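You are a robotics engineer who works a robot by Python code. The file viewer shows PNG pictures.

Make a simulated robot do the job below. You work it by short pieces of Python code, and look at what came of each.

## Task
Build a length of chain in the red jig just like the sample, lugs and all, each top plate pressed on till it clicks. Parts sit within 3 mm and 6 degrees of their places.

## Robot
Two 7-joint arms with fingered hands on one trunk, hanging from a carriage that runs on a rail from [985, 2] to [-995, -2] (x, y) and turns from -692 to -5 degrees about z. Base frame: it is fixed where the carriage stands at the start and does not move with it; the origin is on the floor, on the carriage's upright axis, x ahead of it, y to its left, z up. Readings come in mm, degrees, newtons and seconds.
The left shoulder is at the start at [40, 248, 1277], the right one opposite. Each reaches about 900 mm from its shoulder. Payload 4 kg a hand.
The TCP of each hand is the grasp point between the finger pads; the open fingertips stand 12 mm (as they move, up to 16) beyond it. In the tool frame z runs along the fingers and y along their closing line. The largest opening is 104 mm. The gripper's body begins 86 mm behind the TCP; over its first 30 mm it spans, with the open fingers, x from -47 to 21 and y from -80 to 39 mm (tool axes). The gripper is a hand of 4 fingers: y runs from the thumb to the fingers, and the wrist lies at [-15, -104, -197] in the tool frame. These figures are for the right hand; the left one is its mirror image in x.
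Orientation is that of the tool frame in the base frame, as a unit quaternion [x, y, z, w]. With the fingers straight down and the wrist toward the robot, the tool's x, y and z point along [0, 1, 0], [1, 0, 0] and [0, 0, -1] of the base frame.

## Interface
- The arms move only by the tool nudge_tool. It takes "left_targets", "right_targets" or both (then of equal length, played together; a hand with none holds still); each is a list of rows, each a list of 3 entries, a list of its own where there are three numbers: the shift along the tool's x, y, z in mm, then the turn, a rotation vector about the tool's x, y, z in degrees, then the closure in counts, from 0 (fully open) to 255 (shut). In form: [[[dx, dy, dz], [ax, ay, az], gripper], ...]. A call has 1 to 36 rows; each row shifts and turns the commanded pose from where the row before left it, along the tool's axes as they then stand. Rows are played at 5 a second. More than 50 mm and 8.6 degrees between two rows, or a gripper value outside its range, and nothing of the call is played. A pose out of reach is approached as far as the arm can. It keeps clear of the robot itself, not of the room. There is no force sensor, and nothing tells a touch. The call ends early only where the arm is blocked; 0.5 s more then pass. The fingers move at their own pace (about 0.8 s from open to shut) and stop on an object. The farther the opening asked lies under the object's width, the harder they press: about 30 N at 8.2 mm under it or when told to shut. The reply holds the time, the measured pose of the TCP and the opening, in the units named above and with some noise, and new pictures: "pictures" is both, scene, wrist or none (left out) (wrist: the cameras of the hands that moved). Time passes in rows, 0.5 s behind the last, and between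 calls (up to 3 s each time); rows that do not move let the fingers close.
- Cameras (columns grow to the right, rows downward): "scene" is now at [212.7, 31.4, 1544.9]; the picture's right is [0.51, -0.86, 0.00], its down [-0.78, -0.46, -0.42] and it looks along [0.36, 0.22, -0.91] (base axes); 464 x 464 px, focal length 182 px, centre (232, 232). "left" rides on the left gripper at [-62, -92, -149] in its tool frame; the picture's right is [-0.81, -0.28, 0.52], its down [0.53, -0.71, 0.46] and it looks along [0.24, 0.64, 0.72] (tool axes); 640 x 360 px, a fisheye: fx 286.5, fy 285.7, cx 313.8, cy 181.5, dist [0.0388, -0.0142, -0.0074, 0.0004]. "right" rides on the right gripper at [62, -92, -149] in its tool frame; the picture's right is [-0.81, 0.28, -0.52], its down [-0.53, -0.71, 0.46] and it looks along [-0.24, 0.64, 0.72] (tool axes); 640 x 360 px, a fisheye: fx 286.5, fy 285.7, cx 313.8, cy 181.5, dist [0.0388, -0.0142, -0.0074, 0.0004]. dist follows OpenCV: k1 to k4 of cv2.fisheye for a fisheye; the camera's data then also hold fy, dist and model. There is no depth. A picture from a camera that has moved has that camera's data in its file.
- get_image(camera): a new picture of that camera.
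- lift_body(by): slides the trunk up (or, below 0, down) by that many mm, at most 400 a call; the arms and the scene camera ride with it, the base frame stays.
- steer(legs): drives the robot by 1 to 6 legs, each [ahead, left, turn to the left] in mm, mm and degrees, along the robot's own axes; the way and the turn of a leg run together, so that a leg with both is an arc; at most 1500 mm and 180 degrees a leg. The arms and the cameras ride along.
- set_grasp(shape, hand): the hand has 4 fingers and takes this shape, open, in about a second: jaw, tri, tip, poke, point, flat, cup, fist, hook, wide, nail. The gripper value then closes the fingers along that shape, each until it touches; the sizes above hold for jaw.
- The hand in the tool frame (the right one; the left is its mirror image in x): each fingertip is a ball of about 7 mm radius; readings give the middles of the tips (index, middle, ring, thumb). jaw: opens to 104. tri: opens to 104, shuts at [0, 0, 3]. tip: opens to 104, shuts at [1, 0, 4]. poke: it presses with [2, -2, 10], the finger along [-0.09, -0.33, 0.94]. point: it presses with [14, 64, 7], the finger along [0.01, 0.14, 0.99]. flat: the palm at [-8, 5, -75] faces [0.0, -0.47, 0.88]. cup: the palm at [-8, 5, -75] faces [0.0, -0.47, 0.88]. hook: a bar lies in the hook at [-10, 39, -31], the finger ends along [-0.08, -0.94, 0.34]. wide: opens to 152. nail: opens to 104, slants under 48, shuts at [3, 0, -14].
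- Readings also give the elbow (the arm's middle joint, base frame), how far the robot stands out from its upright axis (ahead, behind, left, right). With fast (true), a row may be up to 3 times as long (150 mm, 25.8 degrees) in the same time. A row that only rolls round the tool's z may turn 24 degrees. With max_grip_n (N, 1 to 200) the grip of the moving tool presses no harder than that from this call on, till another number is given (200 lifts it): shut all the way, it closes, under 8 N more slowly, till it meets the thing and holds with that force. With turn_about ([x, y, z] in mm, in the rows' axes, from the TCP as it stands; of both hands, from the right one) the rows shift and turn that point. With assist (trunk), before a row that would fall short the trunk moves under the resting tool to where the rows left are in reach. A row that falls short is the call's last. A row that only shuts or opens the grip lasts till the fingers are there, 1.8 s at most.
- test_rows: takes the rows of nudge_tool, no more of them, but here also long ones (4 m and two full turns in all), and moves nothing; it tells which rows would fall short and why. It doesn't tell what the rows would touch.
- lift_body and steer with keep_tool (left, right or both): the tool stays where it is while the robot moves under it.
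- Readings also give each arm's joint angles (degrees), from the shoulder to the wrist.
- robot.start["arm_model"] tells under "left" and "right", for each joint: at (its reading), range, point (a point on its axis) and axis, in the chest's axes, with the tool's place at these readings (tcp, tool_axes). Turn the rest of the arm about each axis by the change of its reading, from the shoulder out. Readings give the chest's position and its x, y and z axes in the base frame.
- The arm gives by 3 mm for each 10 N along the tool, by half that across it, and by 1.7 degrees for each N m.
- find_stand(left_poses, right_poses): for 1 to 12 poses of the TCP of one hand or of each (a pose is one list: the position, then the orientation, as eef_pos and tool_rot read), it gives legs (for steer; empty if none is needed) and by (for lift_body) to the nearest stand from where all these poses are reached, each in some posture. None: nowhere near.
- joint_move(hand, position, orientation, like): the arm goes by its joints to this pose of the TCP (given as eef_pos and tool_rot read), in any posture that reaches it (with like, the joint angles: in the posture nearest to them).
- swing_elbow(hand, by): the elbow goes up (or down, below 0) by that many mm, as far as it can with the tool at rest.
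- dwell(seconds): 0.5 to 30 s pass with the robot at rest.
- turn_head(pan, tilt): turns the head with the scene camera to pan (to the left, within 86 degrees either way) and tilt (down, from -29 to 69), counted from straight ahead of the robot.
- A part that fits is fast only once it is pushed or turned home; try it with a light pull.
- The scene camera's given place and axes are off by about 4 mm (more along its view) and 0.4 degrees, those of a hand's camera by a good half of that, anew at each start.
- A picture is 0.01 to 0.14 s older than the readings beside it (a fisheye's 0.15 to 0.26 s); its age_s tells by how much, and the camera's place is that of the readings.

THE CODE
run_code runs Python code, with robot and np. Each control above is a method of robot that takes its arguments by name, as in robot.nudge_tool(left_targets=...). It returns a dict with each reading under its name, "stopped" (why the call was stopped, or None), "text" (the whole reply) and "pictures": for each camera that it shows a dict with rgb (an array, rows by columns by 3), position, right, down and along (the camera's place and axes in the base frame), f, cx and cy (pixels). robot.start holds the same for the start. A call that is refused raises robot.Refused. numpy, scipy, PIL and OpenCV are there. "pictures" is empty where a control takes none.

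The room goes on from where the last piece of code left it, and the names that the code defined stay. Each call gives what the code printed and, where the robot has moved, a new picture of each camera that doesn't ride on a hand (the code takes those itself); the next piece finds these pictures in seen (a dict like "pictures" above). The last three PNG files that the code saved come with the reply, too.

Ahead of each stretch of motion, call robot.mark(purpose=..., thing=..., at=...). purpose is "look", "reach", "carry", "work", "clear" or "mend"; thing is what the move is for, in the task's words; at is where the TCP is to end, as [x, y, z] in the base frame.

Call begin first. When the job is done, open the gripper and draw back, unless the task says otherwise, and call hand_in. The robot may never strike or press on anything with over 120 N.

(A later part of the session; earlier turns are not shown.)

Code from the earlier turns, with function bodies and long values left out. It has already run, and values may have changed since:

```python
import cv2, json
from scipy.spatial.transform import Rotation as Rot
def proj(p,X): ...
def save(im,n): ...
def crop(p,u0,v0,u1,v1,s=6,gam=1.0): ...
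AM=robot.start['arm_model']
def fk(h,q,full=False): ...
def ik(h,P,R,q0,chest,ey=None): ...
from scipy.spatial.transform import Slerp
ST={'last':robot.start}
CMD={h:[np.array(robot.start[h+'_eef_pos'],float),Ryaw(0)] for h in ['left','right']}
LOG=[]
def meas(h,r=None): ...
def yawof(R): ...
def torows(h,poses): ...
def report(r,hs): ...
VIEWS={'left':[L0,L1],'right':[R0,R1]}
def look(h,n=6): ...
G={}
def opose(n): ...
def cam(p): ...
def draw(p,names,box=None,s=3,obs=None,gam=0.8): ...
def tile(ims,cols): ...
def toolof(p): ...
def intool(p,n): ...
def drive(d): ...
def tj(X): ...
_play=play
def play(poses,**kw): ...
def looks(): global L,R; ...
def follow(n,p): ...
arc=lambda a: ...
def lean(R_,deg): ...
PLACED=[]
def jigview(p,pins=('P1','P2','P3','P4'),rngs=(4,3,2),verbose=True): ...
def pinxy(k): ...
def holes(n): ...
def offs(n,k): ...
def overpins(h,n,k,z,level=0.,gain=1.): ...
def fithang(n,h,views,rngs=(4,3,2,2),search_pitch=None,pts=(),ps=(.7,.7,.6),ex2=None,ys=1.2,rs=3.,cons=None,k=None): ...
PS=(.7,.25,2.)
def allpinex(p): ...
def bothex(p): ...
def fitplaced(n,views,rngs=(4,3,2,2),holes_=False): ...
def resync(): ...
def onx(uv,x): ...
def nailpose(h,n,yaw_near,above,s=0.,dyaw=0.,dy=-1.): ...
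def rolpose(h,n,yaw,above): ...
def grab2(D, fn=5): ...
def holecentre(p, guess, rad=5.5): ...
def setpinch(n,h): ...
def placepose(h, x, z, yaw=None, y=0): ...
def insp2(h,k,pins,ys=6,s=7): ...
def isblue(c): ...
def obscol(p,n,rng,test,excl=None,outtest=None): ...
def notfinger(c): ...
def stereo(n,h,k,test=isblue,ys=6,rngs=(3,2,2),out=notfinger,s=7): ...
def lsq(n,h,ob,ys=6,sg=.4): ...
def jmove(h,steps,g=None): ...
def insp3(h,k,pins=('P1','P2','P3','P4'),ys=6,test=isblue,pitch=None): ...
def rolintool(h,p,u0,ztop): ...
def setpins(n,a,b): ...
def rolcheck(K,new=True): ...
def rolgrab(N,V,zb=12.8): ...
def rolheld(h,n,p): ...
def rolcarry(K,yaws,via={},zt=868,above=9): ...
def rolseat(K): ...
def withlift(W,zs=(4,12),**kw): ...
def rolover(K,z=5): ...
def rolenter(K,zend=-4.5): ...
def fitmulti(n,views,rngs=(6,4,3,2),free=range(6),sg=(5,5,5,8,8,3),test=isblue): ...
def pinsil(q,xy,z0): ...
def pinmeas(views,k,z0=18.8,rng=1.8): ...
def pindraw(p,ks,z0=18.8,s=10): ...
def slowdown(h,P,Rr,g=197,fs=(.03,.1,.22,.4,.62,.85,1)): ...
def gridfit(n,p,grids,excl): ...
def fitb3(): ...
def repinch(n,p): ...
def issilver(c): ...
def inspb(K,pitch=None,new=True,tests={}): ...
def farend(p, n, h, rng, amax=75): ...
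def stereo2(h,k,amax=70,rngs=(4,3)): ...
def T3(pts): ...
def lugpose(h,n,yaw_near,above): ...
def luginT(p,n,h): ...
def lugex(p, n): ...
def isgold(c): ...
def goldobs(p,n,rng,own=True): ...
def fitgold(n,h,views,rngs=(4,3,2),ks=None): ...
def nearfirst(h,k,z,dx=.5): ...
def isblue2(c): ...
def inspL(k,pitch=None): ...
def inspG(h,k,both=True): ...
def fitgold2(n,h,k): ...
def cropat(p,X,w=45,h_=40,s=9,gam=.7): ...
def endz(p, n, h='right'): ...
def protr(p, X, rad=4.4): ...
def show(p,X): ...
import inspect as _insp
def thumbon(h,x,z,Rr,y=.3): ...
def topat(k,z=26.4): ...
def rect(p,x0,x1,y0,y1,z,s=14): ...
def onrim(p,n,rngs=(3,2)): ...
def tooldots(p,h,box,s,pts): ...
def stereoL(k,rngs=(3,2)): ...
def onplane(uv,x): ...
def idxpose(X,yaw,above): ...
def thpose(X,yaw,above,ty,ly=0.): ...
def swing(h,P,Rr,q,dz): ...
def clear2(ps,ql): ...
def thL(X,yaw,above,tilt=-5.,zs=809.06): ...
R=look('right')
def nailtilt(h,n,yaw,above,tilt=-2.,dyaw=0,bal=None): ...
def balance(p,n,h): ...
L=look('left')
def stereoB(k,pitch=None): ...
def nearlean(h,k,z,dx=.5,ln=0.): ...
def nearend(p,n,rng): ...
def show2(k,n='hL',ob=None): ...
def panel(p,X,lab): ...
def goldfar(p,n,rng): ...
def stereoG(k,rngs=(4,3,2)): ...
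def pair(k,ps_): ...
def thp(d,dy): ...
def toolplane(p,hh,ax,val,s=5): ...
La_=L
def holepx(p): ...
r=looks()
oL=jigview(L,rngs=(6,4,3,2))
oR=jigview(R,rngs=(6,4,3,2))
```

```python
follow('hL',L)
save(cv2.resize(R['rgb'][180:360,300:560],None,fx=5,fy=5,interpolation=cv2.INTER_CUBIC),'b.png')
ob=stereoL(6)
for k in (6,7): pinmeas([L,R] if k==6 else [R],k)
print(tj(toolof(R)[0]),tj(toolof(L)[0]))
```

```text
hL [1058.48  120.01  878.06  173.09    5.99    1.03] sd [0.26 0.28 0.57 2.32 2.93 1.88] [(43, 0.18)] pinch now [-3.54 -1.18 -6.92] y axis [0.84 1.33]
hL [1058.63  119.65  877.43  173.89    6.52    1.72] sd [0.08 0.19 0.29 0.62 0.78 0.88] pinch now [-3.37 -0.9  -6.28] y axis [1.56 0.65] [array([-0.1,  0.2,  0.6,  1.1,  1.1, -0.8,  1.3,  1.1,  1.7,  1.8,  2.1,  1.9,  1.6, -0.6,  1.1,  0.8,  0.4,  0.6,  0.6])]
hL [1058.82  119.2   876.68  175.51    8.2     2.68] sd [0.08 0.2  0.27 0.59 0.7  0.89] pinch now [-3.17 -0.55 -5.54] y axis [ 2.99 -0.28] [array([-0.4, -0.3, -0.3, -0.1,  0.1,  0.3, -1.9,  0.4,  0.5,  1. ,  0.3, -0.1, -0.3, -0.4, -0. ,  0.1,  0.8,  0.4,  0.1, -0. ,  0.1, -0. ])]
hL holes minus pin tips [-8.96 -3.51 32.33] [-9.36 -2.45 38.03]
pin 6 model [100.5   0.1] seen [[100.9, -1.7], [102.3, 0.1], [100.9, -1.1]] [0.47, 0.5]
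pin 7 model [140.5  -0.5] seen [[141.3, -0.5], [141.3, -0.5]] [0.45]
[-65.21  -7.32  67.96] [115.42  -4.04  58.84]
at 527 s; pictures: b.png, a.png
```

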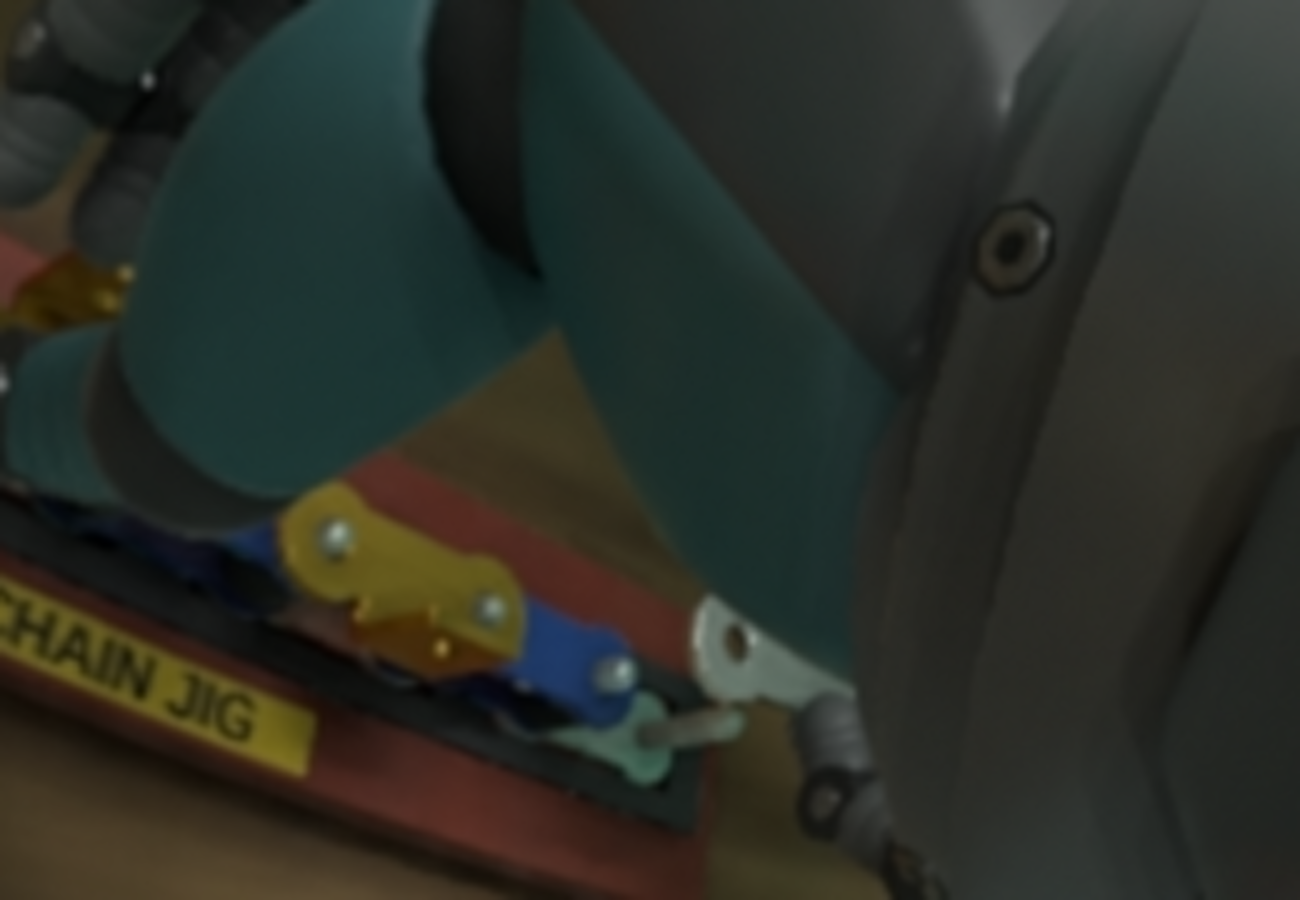

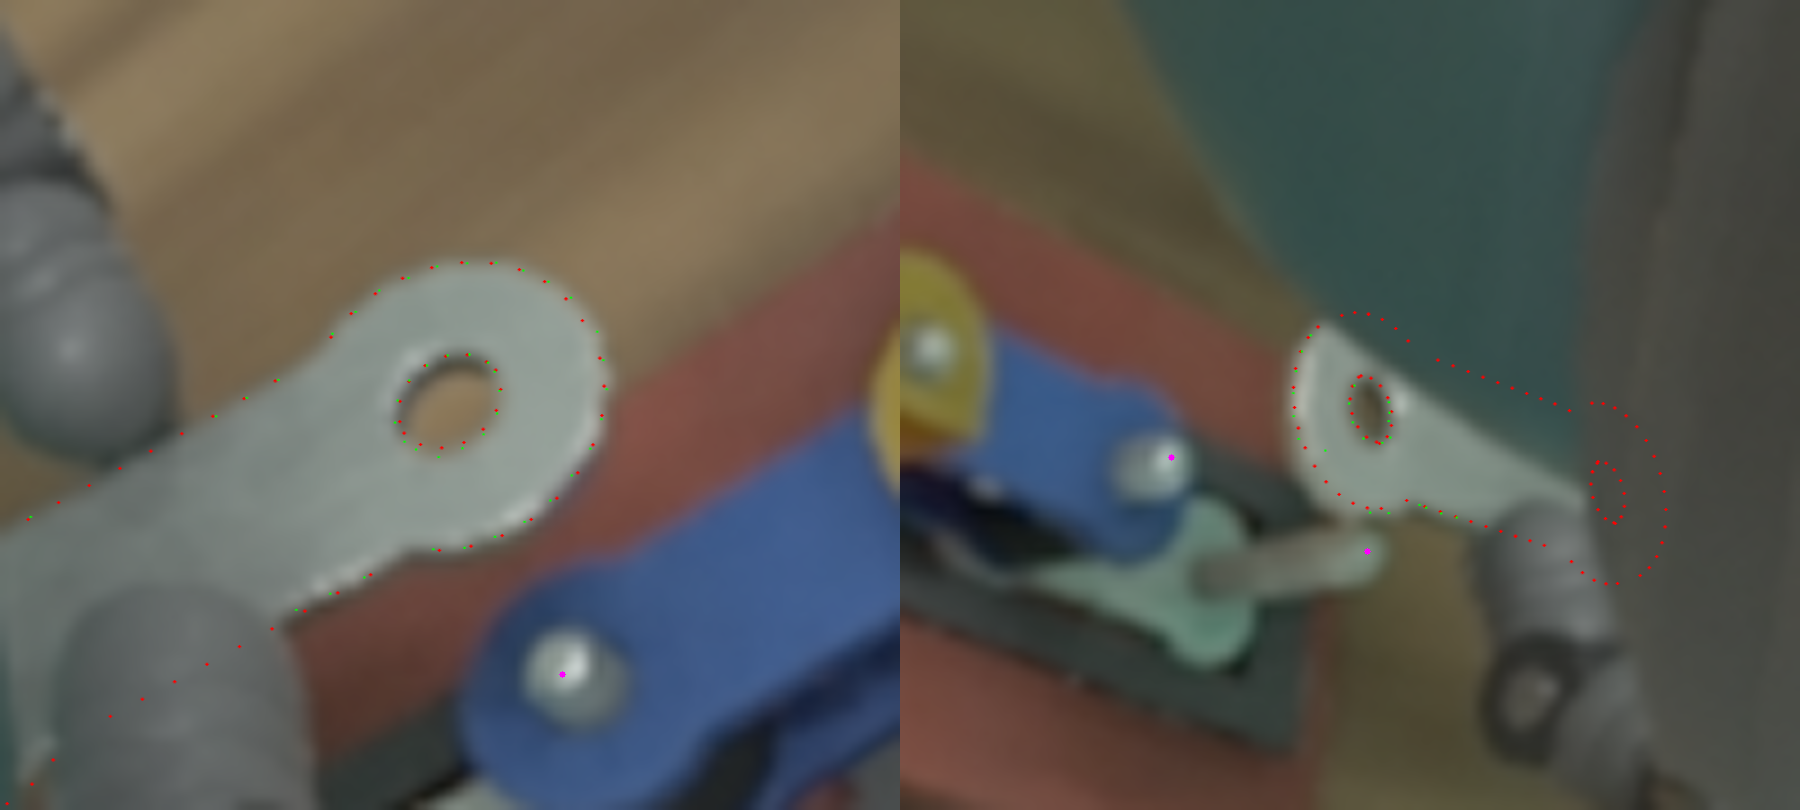

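```python
h='left'
Pn,Rn=overpins(h,'hL',6,10,level=.8);P0,R0=CMD[h]
print(Pn-P0,np.degrees(Rot.from_matrix(Rn@R0.T).as_rotvec()))
robot.mark(purpose='carry',thing='last top plate',at=Pn.round().tolist())
ts=[.15,.4,.65,.88,1];Rm=Slerp([0,1],Rot.from_matrix([R0,Rn]))(ts).as_matrix()
r=play({h:[(P0+t*(Pn-P0),Rm[i],255) for i,t in enumerate(ts)]},max_grip_n=5);r=looks()
print(r['left_finger_gap'],r['left_fingertips'],holepx(L))
follow('hL',L)
oL=jigview(L,rngs=(4,3,2));oR=jigview(R,rngs=(4,3,2));follow('hL',L)
ob=stereoL(6,rngs=(4,3,2))
for k in (6,7): pinmeas([L,R] if k==6 else [R],k)
```

```text
[  8.81   2.05 -25.83] [ 0.68  6.53 -1.53]
left t 528.2 pos [1070.3  120.5  849.4] err [-3.3  -0.41  3.23] yaw -99.0 rerr [-0.61 -1.4   0.46] gap 10.1 elb [805.5, 237.0, 1201.9] q [59.5, 3.1, -42.9, 9.8, 81.5, -78.4, -104.5]
10.1 [[-2.8, 12.1, -12.9], [8.2, -2.5, -56.8], [25.5, -5.0, -63.4], [-1.0, -15.0, -14.6]] (np.float64(348.3666501738989), np.float64(210.9355577247365))
v_left174 [-0.93 -0.16  0.35 -0.01  0.03 -0.02] sd [0.85 0.52 0.97] {'jig': (39, 0.22), 'P3': (8, 0.4), 'P4': (10, 0.14)}
v_right179 [ 0.24  0.07 -0.08  0.    0.    0.02] sd [0.43 0.49 0.57] {'jig': (65, 0.11), 'P1': (19, 0.33), 'P4': (15, 0.15)}
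hL [1067.18  123.2   856.23  172.19    1.17   -0.3 ] sd [0.23 0.28 0.6  2.25 2.84 1.75] [(43, 0.18)] pinch now [-3.39 -1.18 -6.87] y axis [1.41 2.76]
hL [1067.32  122.69  855.26  174.06    2.91    1.29] sd [0.08 0.23 0.34 0.69 0.92 0.77] pinch now [-3.13 -0.79 -5.94] y axis [3.06 1.01] [array([-0.5, -0.6,  0.1, -0.1, -0.3, -0.3, -0.5,  0.1, -0.3, -0.6, -0.5,  0.5,  1. ,  0.6, -5.1, -5.1,  0.2])]
hL [1067.36  122.79  855.38  175.23    4.46    1.19] sd [0.08 0.25 0.37 0.67 0.91 0.78] pinch now [-3.16 -0.91 -6.1 ] y axis [4.2  1.01] [array([-0.1, -0.1,  0. , -0.1, -0.4, -0.3,  0.1,  0.7,  0.6,  0.5, -0.3, -0.4,  0.1,  0.5,  0.2, -0.2])]
hL [1067.36  122.79  855.38  175.2     4.42    1.12] sd [0.08 0.26 0.39 0.68 0.93 0.86] pinch now [-3.16 -0.91 -6.09] y axis [4.18 1.08] [array([-0.3, -0.4, -0.1,  0.4,  0.7,  0.7, -0.3, -0.3,  0.5,  0.2, -0.2, -0.5])]
hL holes minus pin tips [-0.92  0.94 12.34] [-1.03  1.79 15.42]
pin 6 model [100.5   0.1] seen [[100.1, -1.7], [102.3, 0.3], [102.3, 0.3]] [0.2, 0.53]
pin 7 model [140.5  -0.5] seen [[138.7, -1.9], [138.7, -1.9]] [0.27]
at 529 s; pictures: scene, a.png
```

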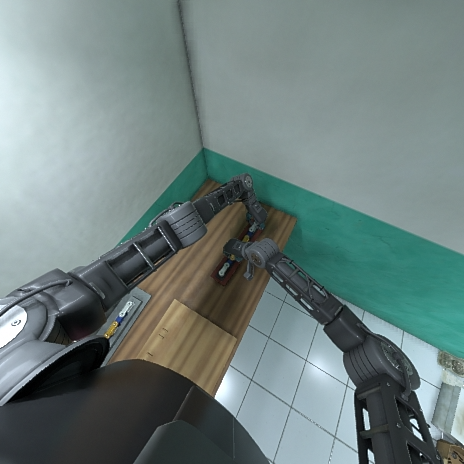

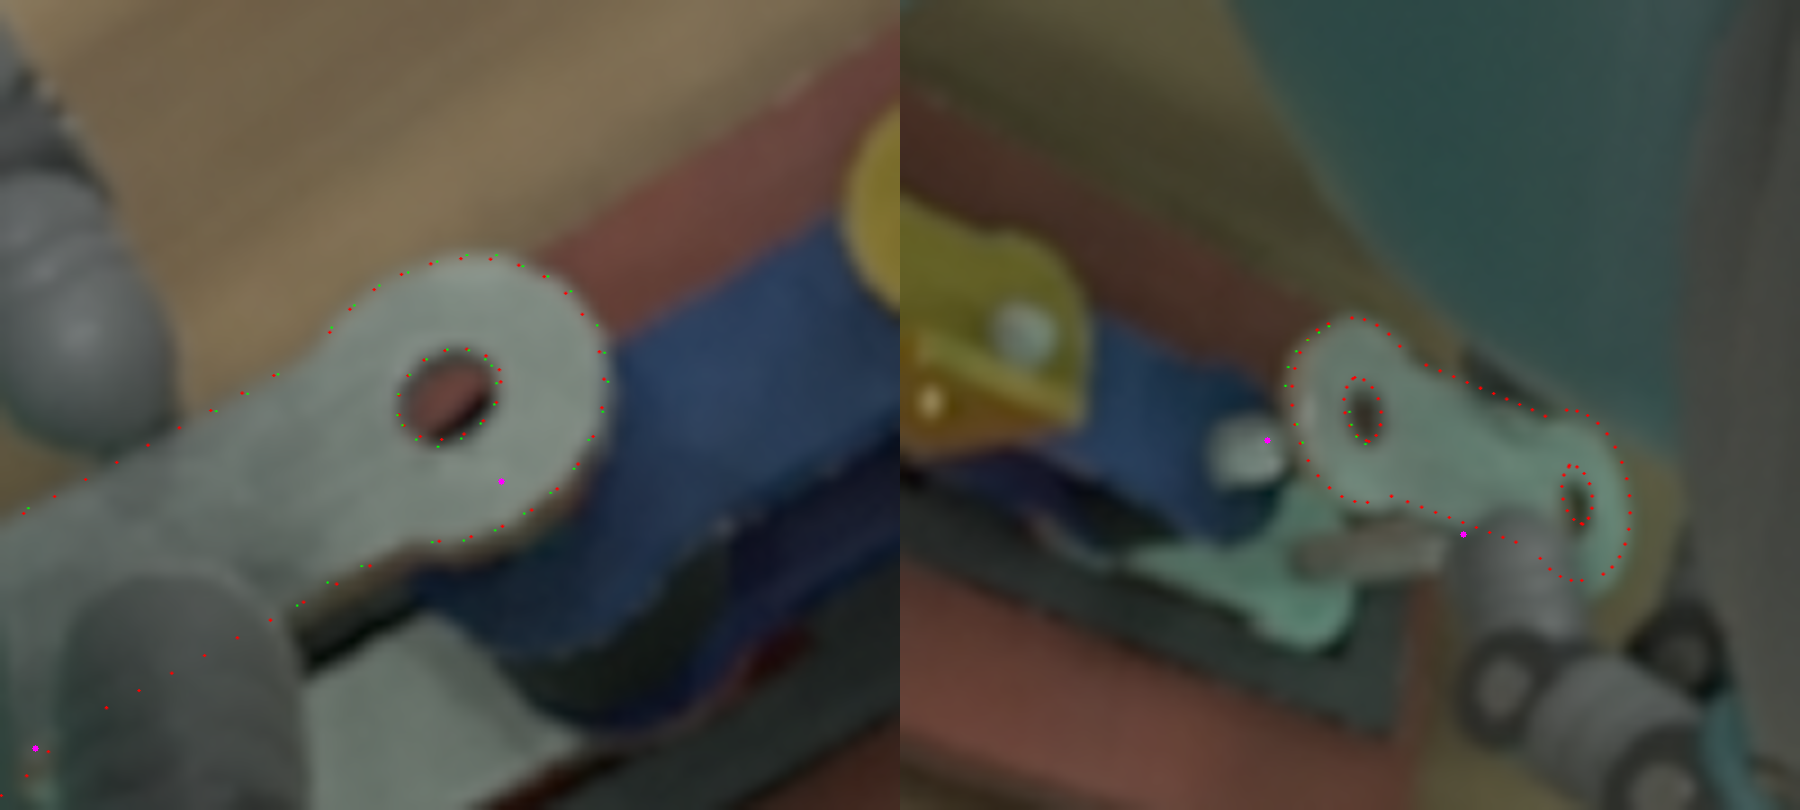

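```python
print(robot.test_rows(left_targets=[[[0,0,15],[0,0,0],255]])['text'].split('\n')[0])
robot.mark(purpose='carry',thing='last top plate',at=CMD['left'][0].round().tolist())
r0=ST['last']
r=robot.steer(legs=[[30,0,0]],keep_tool='both');ST['last']=r
print(r['stopped'],r['chest position']);report(r,['left','right'])
r=looks();chest=np.array(r['chest position']);report(r,['left','right'])
print(r['left_finger_gap'],r['left_fingertips'],holepx(L))
follow('hL',L)
oL=jigview(L,rngs=(4,3,2));oR=jigview(R,rngs=(4,3,2));follow('hL',L)
ob=stereoL(6,rngs=(4,3,2))
```

```text
left hand would fall short: row 1 (row 1: the arm is stretched; short by 12.0 mm and 0.0 degrees; the last pose is in reach with the trunk moved by -150.0 mm; with assist the robot looks for a place from which the rows are in reach)
None [470.9, -0.2, 1346.6]
left t 529.7 pos [1071.2  121.5  850.8] err [-2.4   0.59  4.63] yaw -99.1 rerr [-0.5  -1.41  0.34] gap 10.1 elb [812.6, 220.0, 1215.3] q [62.6, 0.1, -43.1, 1.4, 82.5, -77.7, -108.7]
right t 529.7 pos [882.5 131.6 881.4] err [ 2.69 -6.45  1.4 ] yaw 84.4 rerr [ 0.33 -0.25  0.44] gap 18.0 elb [753.1, -293.7, 1143.2] q [50.4, 12.6, -85.0, 84.7, 62.4, -46.5, -17.8]
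left t 530.2 pos [1071.3  121.4  850.9] err [-2.3   0.49  4.73] yaw -99.1 rerr [-0.5  -1.41  0.34] gap 10.1 elb [812.6, 220.0, 1215.3] q [62.6, 0.1, -43.1, 1.4, 82.4, -77.7, -108.7]
right t 530.2 pos [882.5 131.7 881.5] err [ 2.69 -6.35  1.5 ] yaw 84.4 rerr [ 0.33 -0.25  0.44] gap 18.0 elb [753.1, -293.7, 1143.2] q [50.4, 12.5, -85.0, 84.7, 62.4, -46.5, -17.9]
10.1 [[-2.8, 12.1, -12.9], [8.2, -2.5, -56.8], [25.5, -5.0, -63.4], [-1.0, -15.0, -14.6]] (np.float64(348.2939033696584), np.float64(210.8886868536698))
v_left175 [-0.62 -0.21  0.37 -0.01  0.02 -0.02] sd [0.91 0.54 0.99] {'jig': (41, 0.12), 'P3': (8, 0.15), 'P4': (8, 0.13)}
v_right180 [-0.17 -0.37 -0.17 -0.01  0.    0.02] sd [0.43 0.49 0.57] {'jig': (65, 0.1), 'P1': (19, 0.33), 'P4': (15, 0.11)}
hL [1067.56  123.34  855.98  171.73    1.31   -0.35] sd [0.23 0.28 0.68 2.42 2.98 1.81] [(42, 0.21)] pinch now [-3.41 -1.17 -7.1 ] y axis [0.96 2.86]
hL [1067.75  122.77  854.79  174.72    4.19    0.91] sd [0.08 0.23 0.34 0.74 0.98 0.81] pinch now [-3.09 -0.77 -5.96] y axis [3.75 1.34] [array([-0.3, -0.2, -0. ,  0. ,  0.1,  0.1, -0.1, -0.5, -0.3, -0.7, -0.3,  1.5])]
hL [1067.56  123.41  855.92  171.67    0.89   -0.3 ] sd [0.13 0.28 0.47 1.28 1.55 0.94] pinch now [-3.41 -1.25 -7.03] y axis [0.9  2.82] []
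hL [1067.56  123.41  855.92  171.67    0.89   -0.3 ] sd [0.13 0.28 0.47 1.28 1.55 0.94] pinch now [-3.41 -1.25 -7.03] y axis [0.9  2.82] []
hL holes minus pin tips [-0.81  2.81 14.11] [-0.87  1.2  14.73]
at 530 s; pictures: scene, a.png
```

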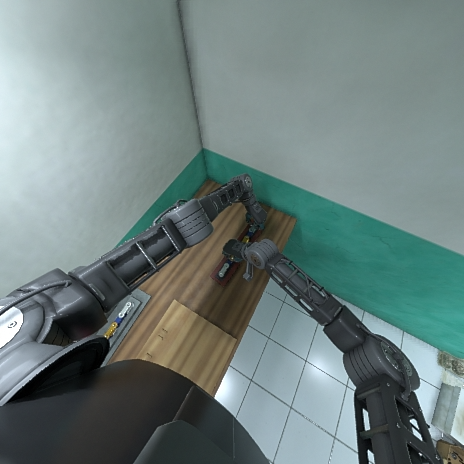

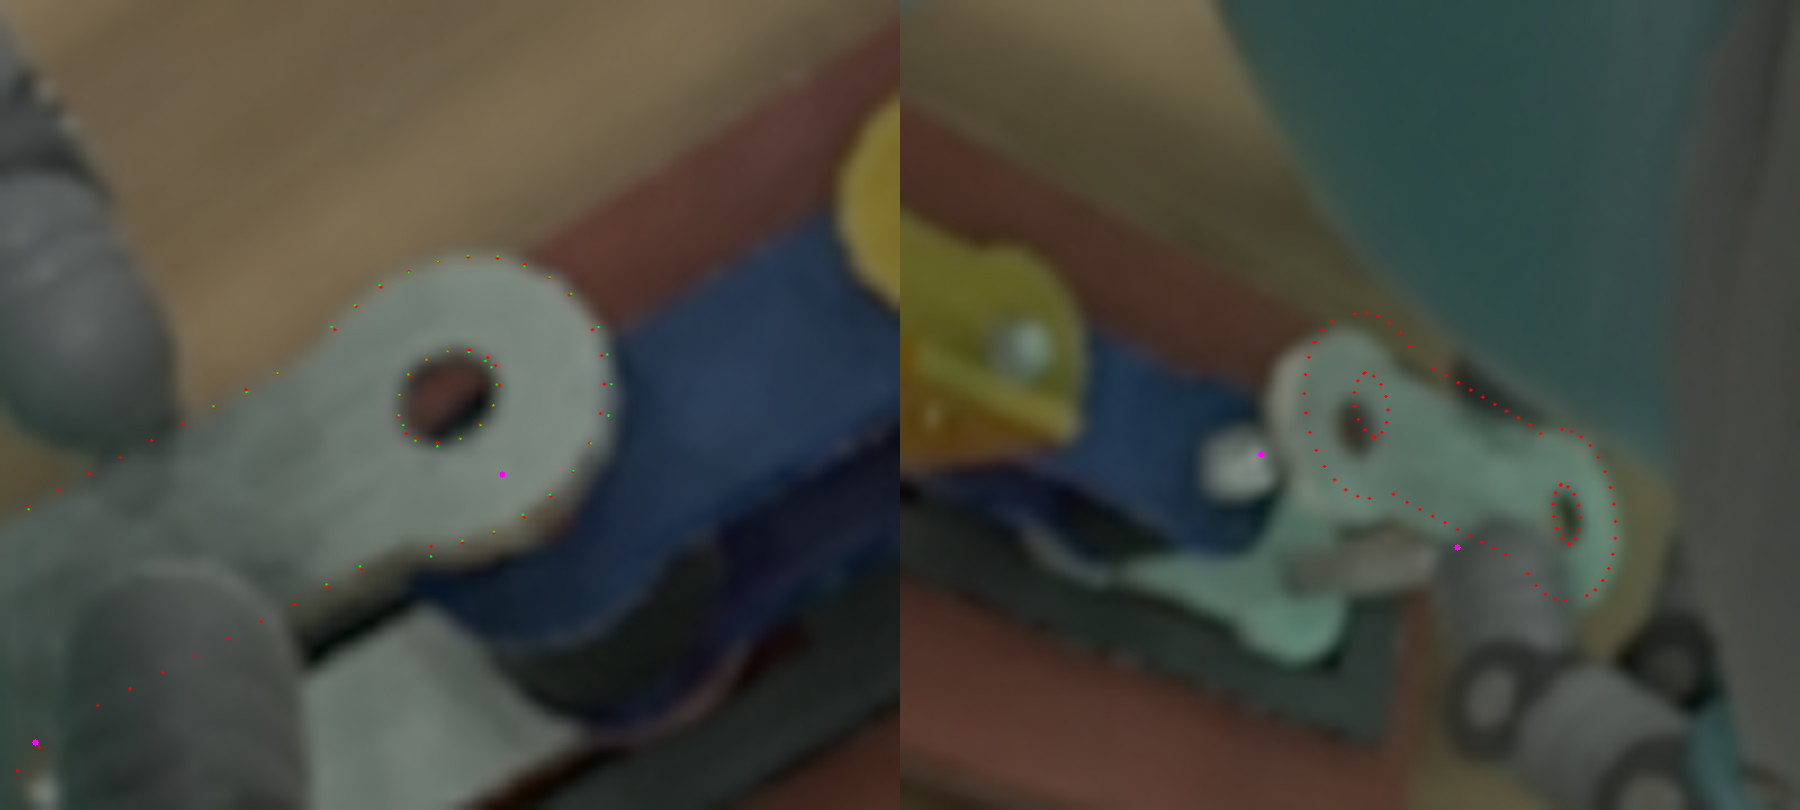

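```python
print(r['text'])
P0,R0=CMD[h];Pm,Rm_=meas(h)
print(P0,Pm,np.degrees(Rot.from_matrix(Rm_@R0.T).as_rotvec()))
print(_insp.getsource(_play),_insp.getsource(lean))
for ln in (0,-2,-4,-6,2,4):
    Q=lean(np.eye(3),ln);rows=[(P0+[0,0,-4*i],Q@R0,255) for i in range(0,5)]
    print(ln,np.degrees(Rot.from_matrix(Q).as_rotvec()).round(1),robot.test_rows(left_targets=torows(h,rows))['text'].split('\n')[0][:150])
```

```text
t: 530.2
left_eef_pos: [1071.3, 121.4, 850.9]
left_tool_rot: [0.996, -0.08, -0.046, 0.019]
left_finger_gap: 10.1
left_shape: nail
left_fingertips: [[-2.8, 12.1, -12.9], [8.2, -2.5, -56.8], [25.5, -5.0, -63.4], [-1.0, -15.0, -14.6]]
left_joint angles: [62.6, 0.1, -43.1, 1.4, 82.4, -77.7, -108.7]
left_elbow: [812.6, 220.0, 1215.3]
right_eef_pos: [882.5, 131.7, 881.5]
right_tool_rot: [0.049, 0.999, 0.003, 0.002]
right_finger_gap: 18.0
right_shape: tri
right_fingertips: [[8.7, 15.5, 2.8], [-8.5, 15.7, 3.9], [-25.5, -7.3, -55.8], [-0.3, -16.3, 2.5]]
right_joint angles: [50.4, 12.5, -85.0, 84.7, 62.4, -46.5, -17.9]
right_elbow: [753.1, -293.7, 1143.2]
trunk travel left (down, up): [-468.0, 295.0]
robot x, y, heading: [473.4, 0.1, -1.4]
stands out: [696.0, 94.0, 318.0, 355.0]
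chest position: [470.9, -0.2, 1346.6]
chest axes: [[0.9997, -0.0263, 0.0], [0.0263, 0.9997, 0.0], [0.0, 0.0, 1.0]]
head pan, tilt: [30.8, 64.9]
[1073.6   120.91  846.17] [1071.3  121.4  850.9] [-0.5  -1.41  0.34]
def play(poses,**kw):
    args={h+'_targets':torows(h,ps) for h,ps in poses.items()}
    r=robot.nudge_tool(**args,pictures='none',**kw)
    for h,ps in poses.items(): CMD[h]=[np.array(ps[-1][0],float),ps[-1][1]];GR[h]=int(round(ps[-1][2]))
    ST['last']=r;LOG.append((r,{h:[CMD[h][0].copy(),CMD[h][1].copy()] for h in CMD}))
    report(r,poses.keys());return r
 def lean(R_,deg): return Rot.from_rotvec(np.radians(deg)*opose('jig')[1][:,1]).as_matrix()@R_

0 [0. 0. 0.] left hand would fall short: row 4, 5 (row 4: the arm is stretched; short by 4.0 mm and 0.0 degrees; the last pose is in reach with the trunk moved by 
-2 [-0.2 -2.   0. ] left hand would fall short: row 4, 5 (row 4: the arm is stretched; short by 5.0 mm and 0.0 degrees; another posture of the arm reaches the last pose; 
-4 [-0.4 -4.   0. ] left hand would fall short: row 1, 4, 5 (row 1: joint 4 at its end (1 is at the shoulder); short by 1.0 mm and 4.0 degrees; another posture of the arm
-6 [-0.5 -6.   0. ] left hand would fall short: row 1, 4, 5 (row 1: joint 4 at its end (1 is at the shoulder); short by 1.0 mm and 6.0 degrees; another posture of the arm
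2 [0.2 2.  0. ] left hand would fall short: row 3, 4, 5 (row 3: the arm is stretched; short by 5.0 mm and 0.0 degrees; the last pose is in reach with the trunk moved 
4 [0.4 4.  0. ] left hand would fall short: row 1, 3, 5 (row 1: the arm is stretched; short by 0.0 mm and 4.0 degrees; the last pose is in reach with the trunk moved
at 530 s; pictures: scene
```

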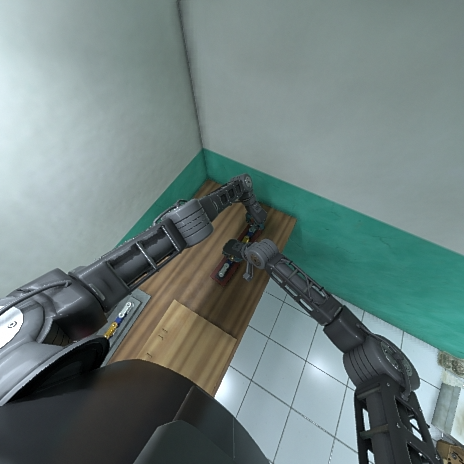

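```python
print(AM['left']['range']);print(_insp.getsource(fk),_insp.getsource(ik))
q=np.array(r['left_joint angles'])
for a in (0,2,5,10,15,20,25,30,35,40,45,50):
    qq=q.copy();qq[3]=a;p_,r_,pts=fk('left',qq,True);print(a,np.round([np.linalg.norm(pts[i]-pts[1]) for i in (4,5,6)],1))
print(np.round(fk('left',q,True)[2]))
print(LOG[-1][0]['text'][:400])
```

```text
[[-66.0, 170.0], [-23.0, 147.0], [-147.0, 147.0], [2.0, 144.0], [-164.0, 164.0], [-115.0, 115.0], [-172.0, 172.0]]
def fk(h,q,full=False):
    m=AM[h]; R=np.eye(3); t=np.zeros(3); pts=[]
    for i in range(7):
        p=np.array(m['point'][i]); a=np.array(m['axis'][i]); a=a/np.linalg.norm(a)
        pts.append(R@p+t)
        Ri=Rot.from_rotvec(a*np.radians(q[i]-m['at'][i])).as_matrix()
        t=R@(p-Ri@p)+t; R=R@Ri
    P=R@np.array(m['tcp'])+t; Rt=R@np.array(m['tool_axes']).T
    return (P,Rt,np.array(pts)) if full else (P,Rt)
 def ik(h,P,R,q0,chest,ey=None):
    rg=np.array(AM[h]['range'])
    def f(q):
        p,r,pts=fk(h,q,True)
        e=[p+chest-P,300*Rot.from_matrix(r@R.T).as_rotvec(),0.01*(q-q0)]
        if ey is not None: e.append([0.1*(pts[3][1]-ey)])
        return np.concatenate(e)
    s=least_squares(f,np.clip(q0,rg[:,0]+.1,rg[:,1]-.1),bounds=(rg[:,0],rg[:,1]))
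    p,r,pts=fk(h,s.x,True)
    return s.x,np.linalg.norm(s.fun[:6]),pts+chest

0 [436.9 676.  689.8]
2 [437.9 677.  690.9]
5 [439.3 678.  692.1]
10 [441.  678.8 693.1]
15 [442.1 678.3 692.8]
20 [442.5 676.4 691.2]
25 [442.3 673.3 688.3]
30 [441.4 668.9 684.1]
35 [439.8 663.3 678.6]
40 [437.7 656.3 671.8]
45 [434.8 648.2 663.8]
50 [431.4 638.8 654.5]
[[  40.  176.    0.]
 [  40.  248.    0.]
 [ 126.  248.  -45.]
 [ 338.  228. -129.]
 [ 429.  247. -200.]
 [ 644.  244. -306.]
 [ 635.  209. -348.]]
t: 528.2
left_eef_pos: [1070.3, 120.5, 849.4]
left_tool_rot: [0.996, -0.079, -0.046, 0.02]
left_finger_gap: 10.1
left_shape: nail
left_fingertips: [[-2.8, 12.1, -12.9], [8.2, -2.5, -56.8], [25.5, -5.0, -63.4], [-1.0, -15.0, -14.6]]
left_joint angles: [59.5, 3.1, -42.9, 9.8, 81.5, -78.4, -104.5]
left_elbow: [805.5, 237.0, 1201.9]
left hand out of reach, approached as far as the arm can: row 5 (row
at 530 s; pictures: none, as the robot has not moved
```

```python
pts=fk('left',q,True)[2];u=(pts[5]-pts[1]);u/=np.linalg.norm(u);print(u)
Pm,Rm_=meas(h)
def T(ds):
    rows=[];prev=np.zeros(3)
    for d in ds: d=np.array(d,float);rows.append([(Rm_.T@(d-prev)).tolist(),[0,0,0],255]);prev=d
    return rows
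for out in (0,1,1.5,2,2.5,3,4):
    ds=[u*out*.5,u*out,u*out,u*(out-2),u*-3,u*-8,u*-15,u*-22]
    print(out,robot.test_rows(left_targets=T(ds))['text'].split('\n')[0][:260])
```

```text
[ 0.89 -0.01 -0.45]
0 left hand would fall short: row 6, 7, 8 (row 6: joint 4 at its end (1 is at the shoulder); short by 6.0 mm and 0.0 degrees; another posture of the arm reaches the last pose; with assist the robot looks for a place from which the rows are in reach)
1 left hand would fall short: row 6, 7, 8 (row 6: joint 4 at its end (1 is at the shoulder); short by 6.0 mm and 0.0 degrees; another posture of the arm reaches the last pose; with assist the robot looks for a place from which the rows are in reach)
1.5 left hand would fall short: row 6, 7, 8 (row 6: joint 4 at its end (1 is at the shoulder); short by 6.0 mm and 0.0 degrees; another posture of the arm reaches the last pose; with assist the robot looks for a place from which the rows are in reach)
2 every row is in reach
2.5 every row is in reach
3 every row is in reach
4 every row is in reach
at 530 s; pictures: scene
```

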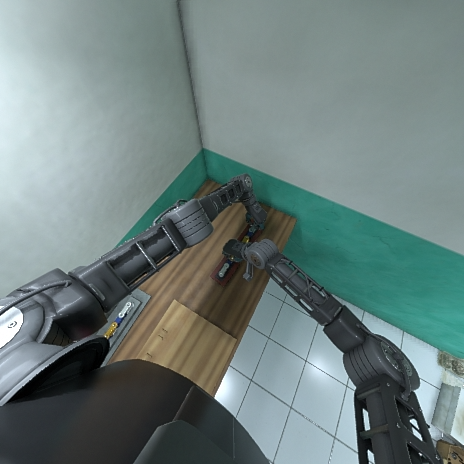

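```python
robot.mark(purpose='mend',thing='last top plate',at=(Pm-15*u).round().tolist())
ds=[u*1.5,u*3,u*3,u*1,u*-2,u*-6,u*-11,u*-15]
r=robot.nudge_tool(left_targets=T(ds),max_grip_n=5,pictures='none');ST['last']=r
print(r['text'].split('t: ')[0],r['stopped'],r['left_joint angles'],r['left_eef_pos'],r['left_finger_gap'])
if r['left_joint angles'][3]>25 and r['left_finger_gap']>9:
    robot.mark(purpose='carry',thing='last top plate',at=(Pm-15*u).round().tolist())
    r=robot.steer(legs=[[45,0,0]],keep_tool='left');ST['last']=r
    print(r['text'].split('t: ')[0],r['stopped'],r['chest position'],r['left_joint angles'],r['left_eef_pos'],r['left_finger_gap'],r['right_eef_pos'])
```

```text
None [49.7, 12.7, -43.6, 36.1, 81.0, -79.8, -91.7] [1057.9, 121.6, 856.1] 10.1
 None [515.7, 2.3, 1344.9] [39.8, 20.9, -42.9, 57.6, 80.4, -79.3, -82.3] [1057.7, 120.4, 855.2] 10.1 [929.0, 130.8, 881.7]
at 534 s; pictures: scene
```

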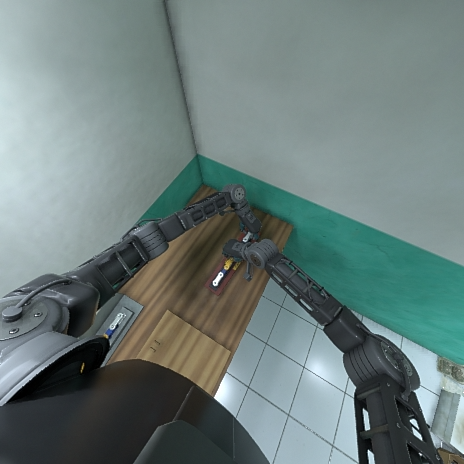

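```python
r=robot.dwell(seconds=.5);ST['last']=r;chest=np.array(r['chest position'])
Pm,Rm_=meas('left');CMD['left']=[Pm-np.array([-1.8,-2.,-.4]),Rot.from_rotvec(np.radians([.35,.69,-.15])).as_matrix()@Rm_]
Pm,Rm_=meas('right');CMD['right']=[Pm-np.array([3.8,-6.45,2.6]),Rot.from_rotvec(np.radians([-.33,.36,-.56])).as_matrix()@Rm_]
L=look('left');R=look('right');report(r,['left','right'])
print(holepx(L));follow('hL',L)
oL=jigview(L,rngs=(4,3,2));oR=jigview(R,rngs=(4,3,2));follow('hL',L)
ob=stereoL(6,rngs=(5,3,2))
for k in (6,7): pinmeas([L,R] if k==6 else [R],k)
save(tile([draw(L,['jig','P4','hL'],[260,80,640,330],3,oL),draw(R,['jig','P1','P2','P3','P4'],[60,100,460,350],3,oR)],1),'b.png')
```

```text
left t 534.6 pos [1058.2  120.3  855.3] err [-1.8 -2.  -0.4] yaw -99.1 rerr [-0.35 -0.69  0.15] gap 10.1 elb [781.2, 336.3, 1119.5] q [39.8, 20.9, -42.9, 57.6, 80.4, -79.3, -82.3]
right t 534.6 pos [929.5 130.7 881.8] err [ 3.8  -6.45  2.6 ] yaw 84.4 rerr [ 0.33 -0.36  0.56] gap 18.0 elb [799.5, -293.1, 1142.7] q [50.4, 12.6, -85.0, 84.7, 62.4, -46.5, -17.8]
(np.float64(348.64285002112825), np.float64(211.21478368856384))
v_left176 [-0.25 -0.83  0.52 -0.03 -0.01 -0.06] sd [0.99 0.45 0.84] {'jig': (43, 0.07), 'P3': (8, 0.16)}
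v_right181 [ 0.47  0.27  0.51  0.02  0.03 -0.  ] sd [0.45 0.44 0.4 ] {'jig': (65, 0.11), 'P1': (17, 0.18), 'P4': (17, 0.17)}
hL [1055.96  121.67  862.42  171.91    2.46    0.42] sd [0.21 0.28 0.59 2.22 2.84 1.81] [(43, 0.18)] pinch now [-3.25 -1.19 -6.65] y axis [1.13 2.09]
hL [1056.1   120.88  861.01  173.75    3.83    2.93] sd [0.07 0.15 0.2  0.49 0.6  0.72] pinch now [-2.9  -0.59 -5.26] y axis [ 2.55 -0.55] [array([ 0.2, -0.2, -0.2, -0.4, -0.3, -0.3, -0.3, -0.3, -0.4, -0. , -0.3, -0.2,  0.4,  0.2, -0.1,  0.1,  0.4,  0.5, -0.1,  0.1,  0.1, -0.3, -0.4,  4.3,  4.5,
        4.3, -0.7,  3.7,  1.8,  0.8,  0.2, -0. , -0.3, -0.3,  0.1,  4.1,  3.7,  0. ,  0.1,  0.2])]
hL [1055.99  120.97  861.17  174.11    4.83    1.97] sd [0.07 0.16 0.22 0.51 0.62 0.72] pinch now [-3.05 -0.64 -5.43] y axis [3.03 0.37] [array([-0. , -0.1, -0. , -0.1,  0. , -0. ,  0.1,  0.3,  0.4,  0.4,  0.5,  0.6,  0.1, -0.2, -0.2,  0.1,  0. ,  0.2, -0.3, -0.1, -0. , -0.2, -0.3, -0.4, -0.3,
       -0.2,  0.4,  0.2,  0.4,  0.3, -0. , -0.1, -0.2, -0.1,  0.2, -0.1,  0.3])]
hL [1055.99  120.97  861.17  174.11    4.83    1.95] sd [0.07 0.16 0.22 0.51 0.62 0.72] pinch now [-3.05 -0.63 -5.43] y axis [3.03 0.39] [array([-0.1, -0.1, -0.1, -0.2,  0. , -0. ,  0.2,  0.3,  0.4,  0.4,  0.5,  0.6, -0. , -0.2, -0.1,  0.1,  0.1,  0.2, -0.3, -0.1, -0.2, -0.3, -0.4, -0.3, -0.2,
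        0.3,  0.2,  0.4,  0.3, -0. , -0.1, -0.2, -0. ,  0.1, -0.1,  0.3])]
hL holes minus pin tips [-12.06  -1.52  17.99] [-12.2   -1.42  21.36]
pin 6 model [100.5   0.1] seen [[100.9, -1.3], [102.3, 0.1], [100.9, -1.1]] [0.44, 0.27]
pin 7 model [140.5  -0.5] seen [[138.7, 1.3], [138.7, 1.3]] [0.17]
at 535 s; pictures: scene, a.png, b.png
```

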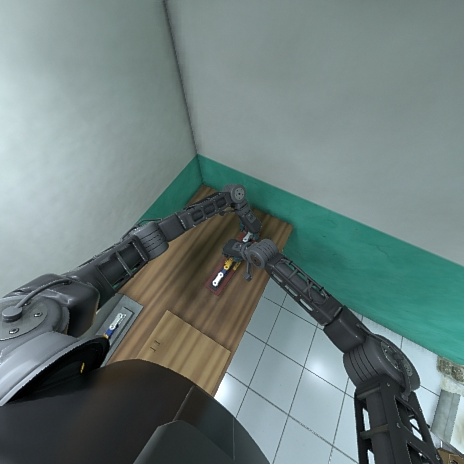

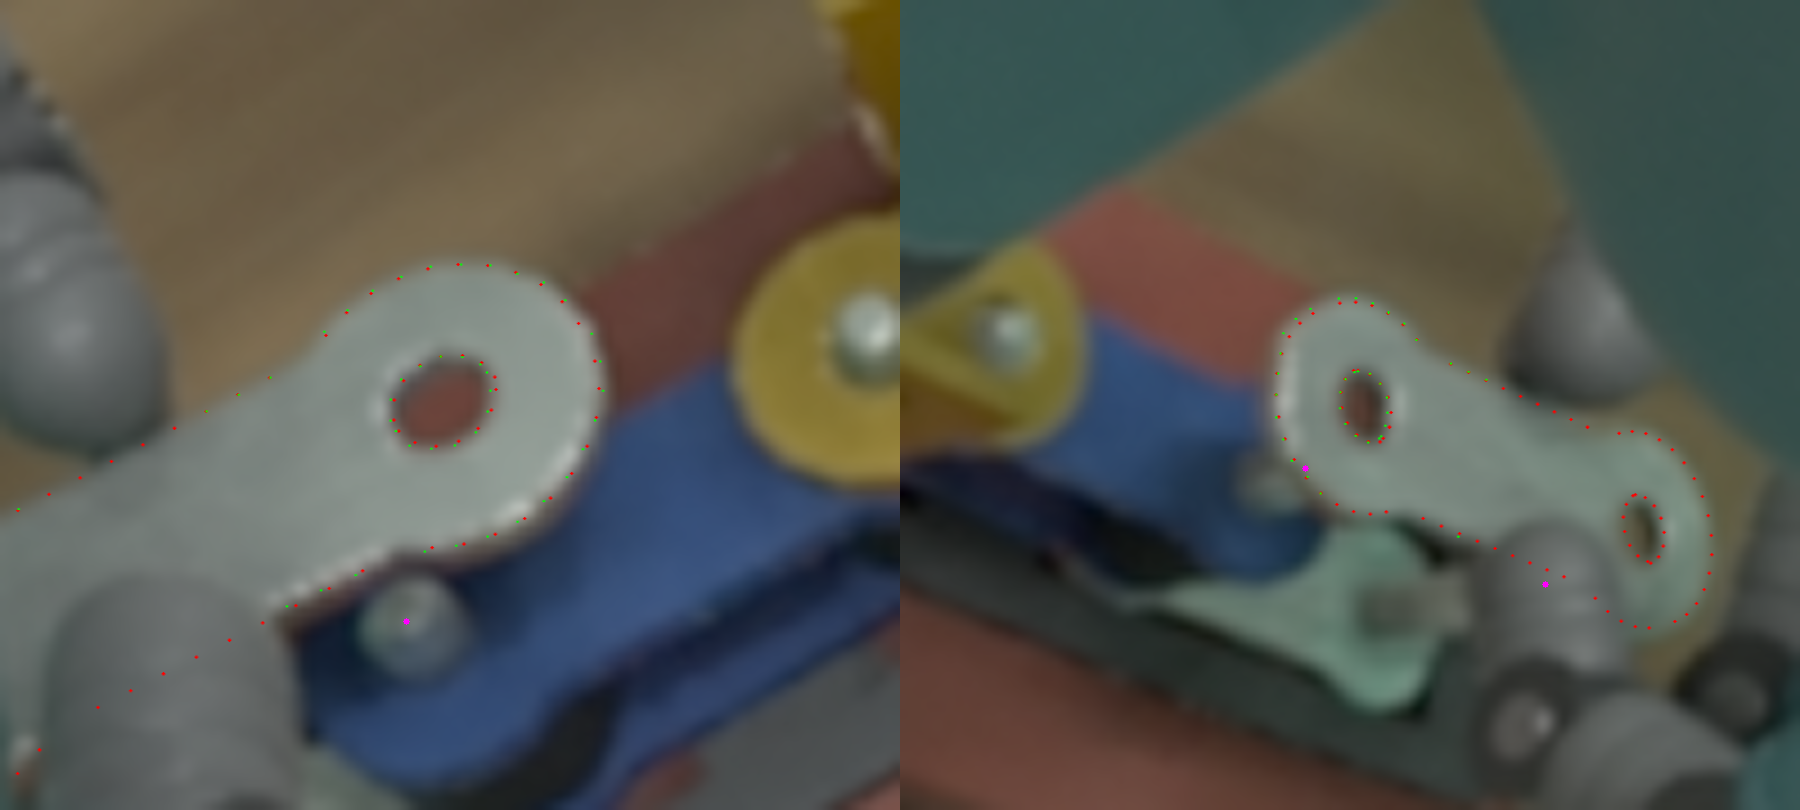

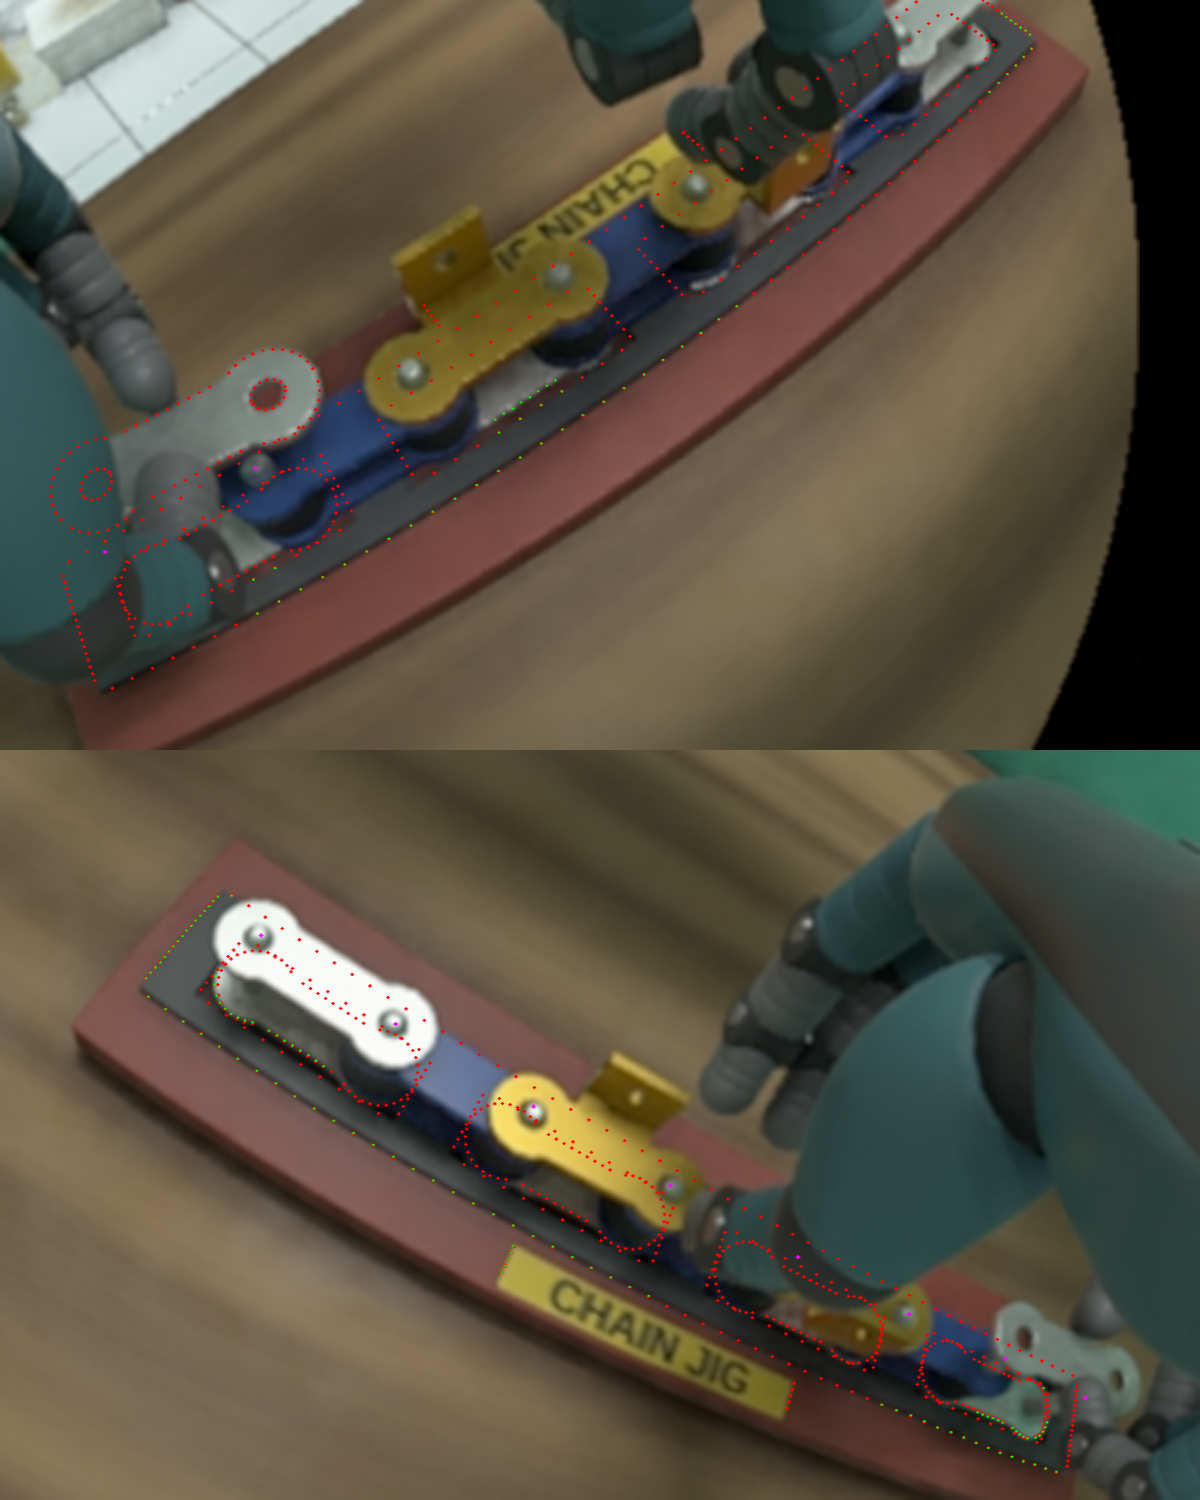

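```python
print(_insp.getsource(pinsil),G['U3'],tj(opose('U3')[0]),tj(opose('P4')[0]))
VL,VR=VIEWS['left'],VIEWS['right']
for z0 in (20,21.2,22.4):
    print(z0);pinmeas([VL[173],VL[176],VR[178],VR[179],VR[180]],6,z0=z0,rng=2.4)
pinmeas([VR[178]],7,z0=3,rng=2.4)
pinmeas([VL[163],VL[164]],7,z0=3,rng=2.4)
ims=[]
for p,k,z0 in [(VL[173],6,21.2),(VL[176],6,21.2),(VR[178],6,21.2),(VR[178],7,2.4),(VR[180],6,21.2),(VR[180],7,2.4)]:
    q_=cam(p);c=proj(q_,pinxy(k)-[0,0,5]).round().astype(int);im=crop(p,c[0]-18,c[1]-18,c[0]+18,c[1]+18,16,.7).copy()
    H=pinsil(q_,tj(pinxy(k))[:2],z0);cv2.polylines(im,[(((H-c+18.5)*16)).astype(np.int32)],True,(255,0,0),1,cv2.LINE_AA);ims.append(im)
save(tile(ims,3),'a.png')
```

```text
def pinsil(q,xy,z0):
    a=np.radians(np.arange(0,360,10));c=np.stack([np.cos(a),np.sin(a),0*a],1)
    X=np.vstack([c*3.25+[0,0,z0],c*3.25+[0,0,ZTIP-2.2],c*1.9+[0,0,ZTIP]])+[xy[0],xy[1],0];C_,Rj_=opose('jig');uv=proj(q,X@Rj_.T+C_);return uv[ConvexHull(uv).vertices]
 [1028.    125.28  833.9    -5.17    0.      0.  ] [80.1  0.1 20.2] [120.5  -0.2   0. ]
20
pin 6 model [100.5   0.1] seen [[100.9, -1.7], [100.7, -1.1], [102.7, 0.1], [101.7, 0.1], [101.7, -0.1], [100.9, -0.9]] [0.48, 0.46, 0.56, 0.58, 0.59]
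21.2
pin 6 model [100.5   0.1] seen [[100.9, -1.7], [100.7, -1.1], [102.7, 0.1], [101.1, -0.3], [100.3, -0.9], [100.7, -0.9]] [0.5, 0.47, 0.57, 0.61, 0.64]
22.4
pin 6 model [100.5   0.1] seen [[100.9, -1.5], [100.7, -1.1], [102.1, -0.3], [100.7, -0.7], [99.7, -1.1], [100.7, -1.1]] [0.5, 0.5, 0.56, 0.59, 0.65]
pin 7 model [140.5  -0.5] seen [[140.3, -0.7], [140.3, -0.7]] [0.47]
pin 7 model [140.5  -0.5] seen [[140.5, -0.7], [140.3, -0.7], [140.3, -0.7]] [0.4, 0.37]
at 535 s; pictures: a.png
```

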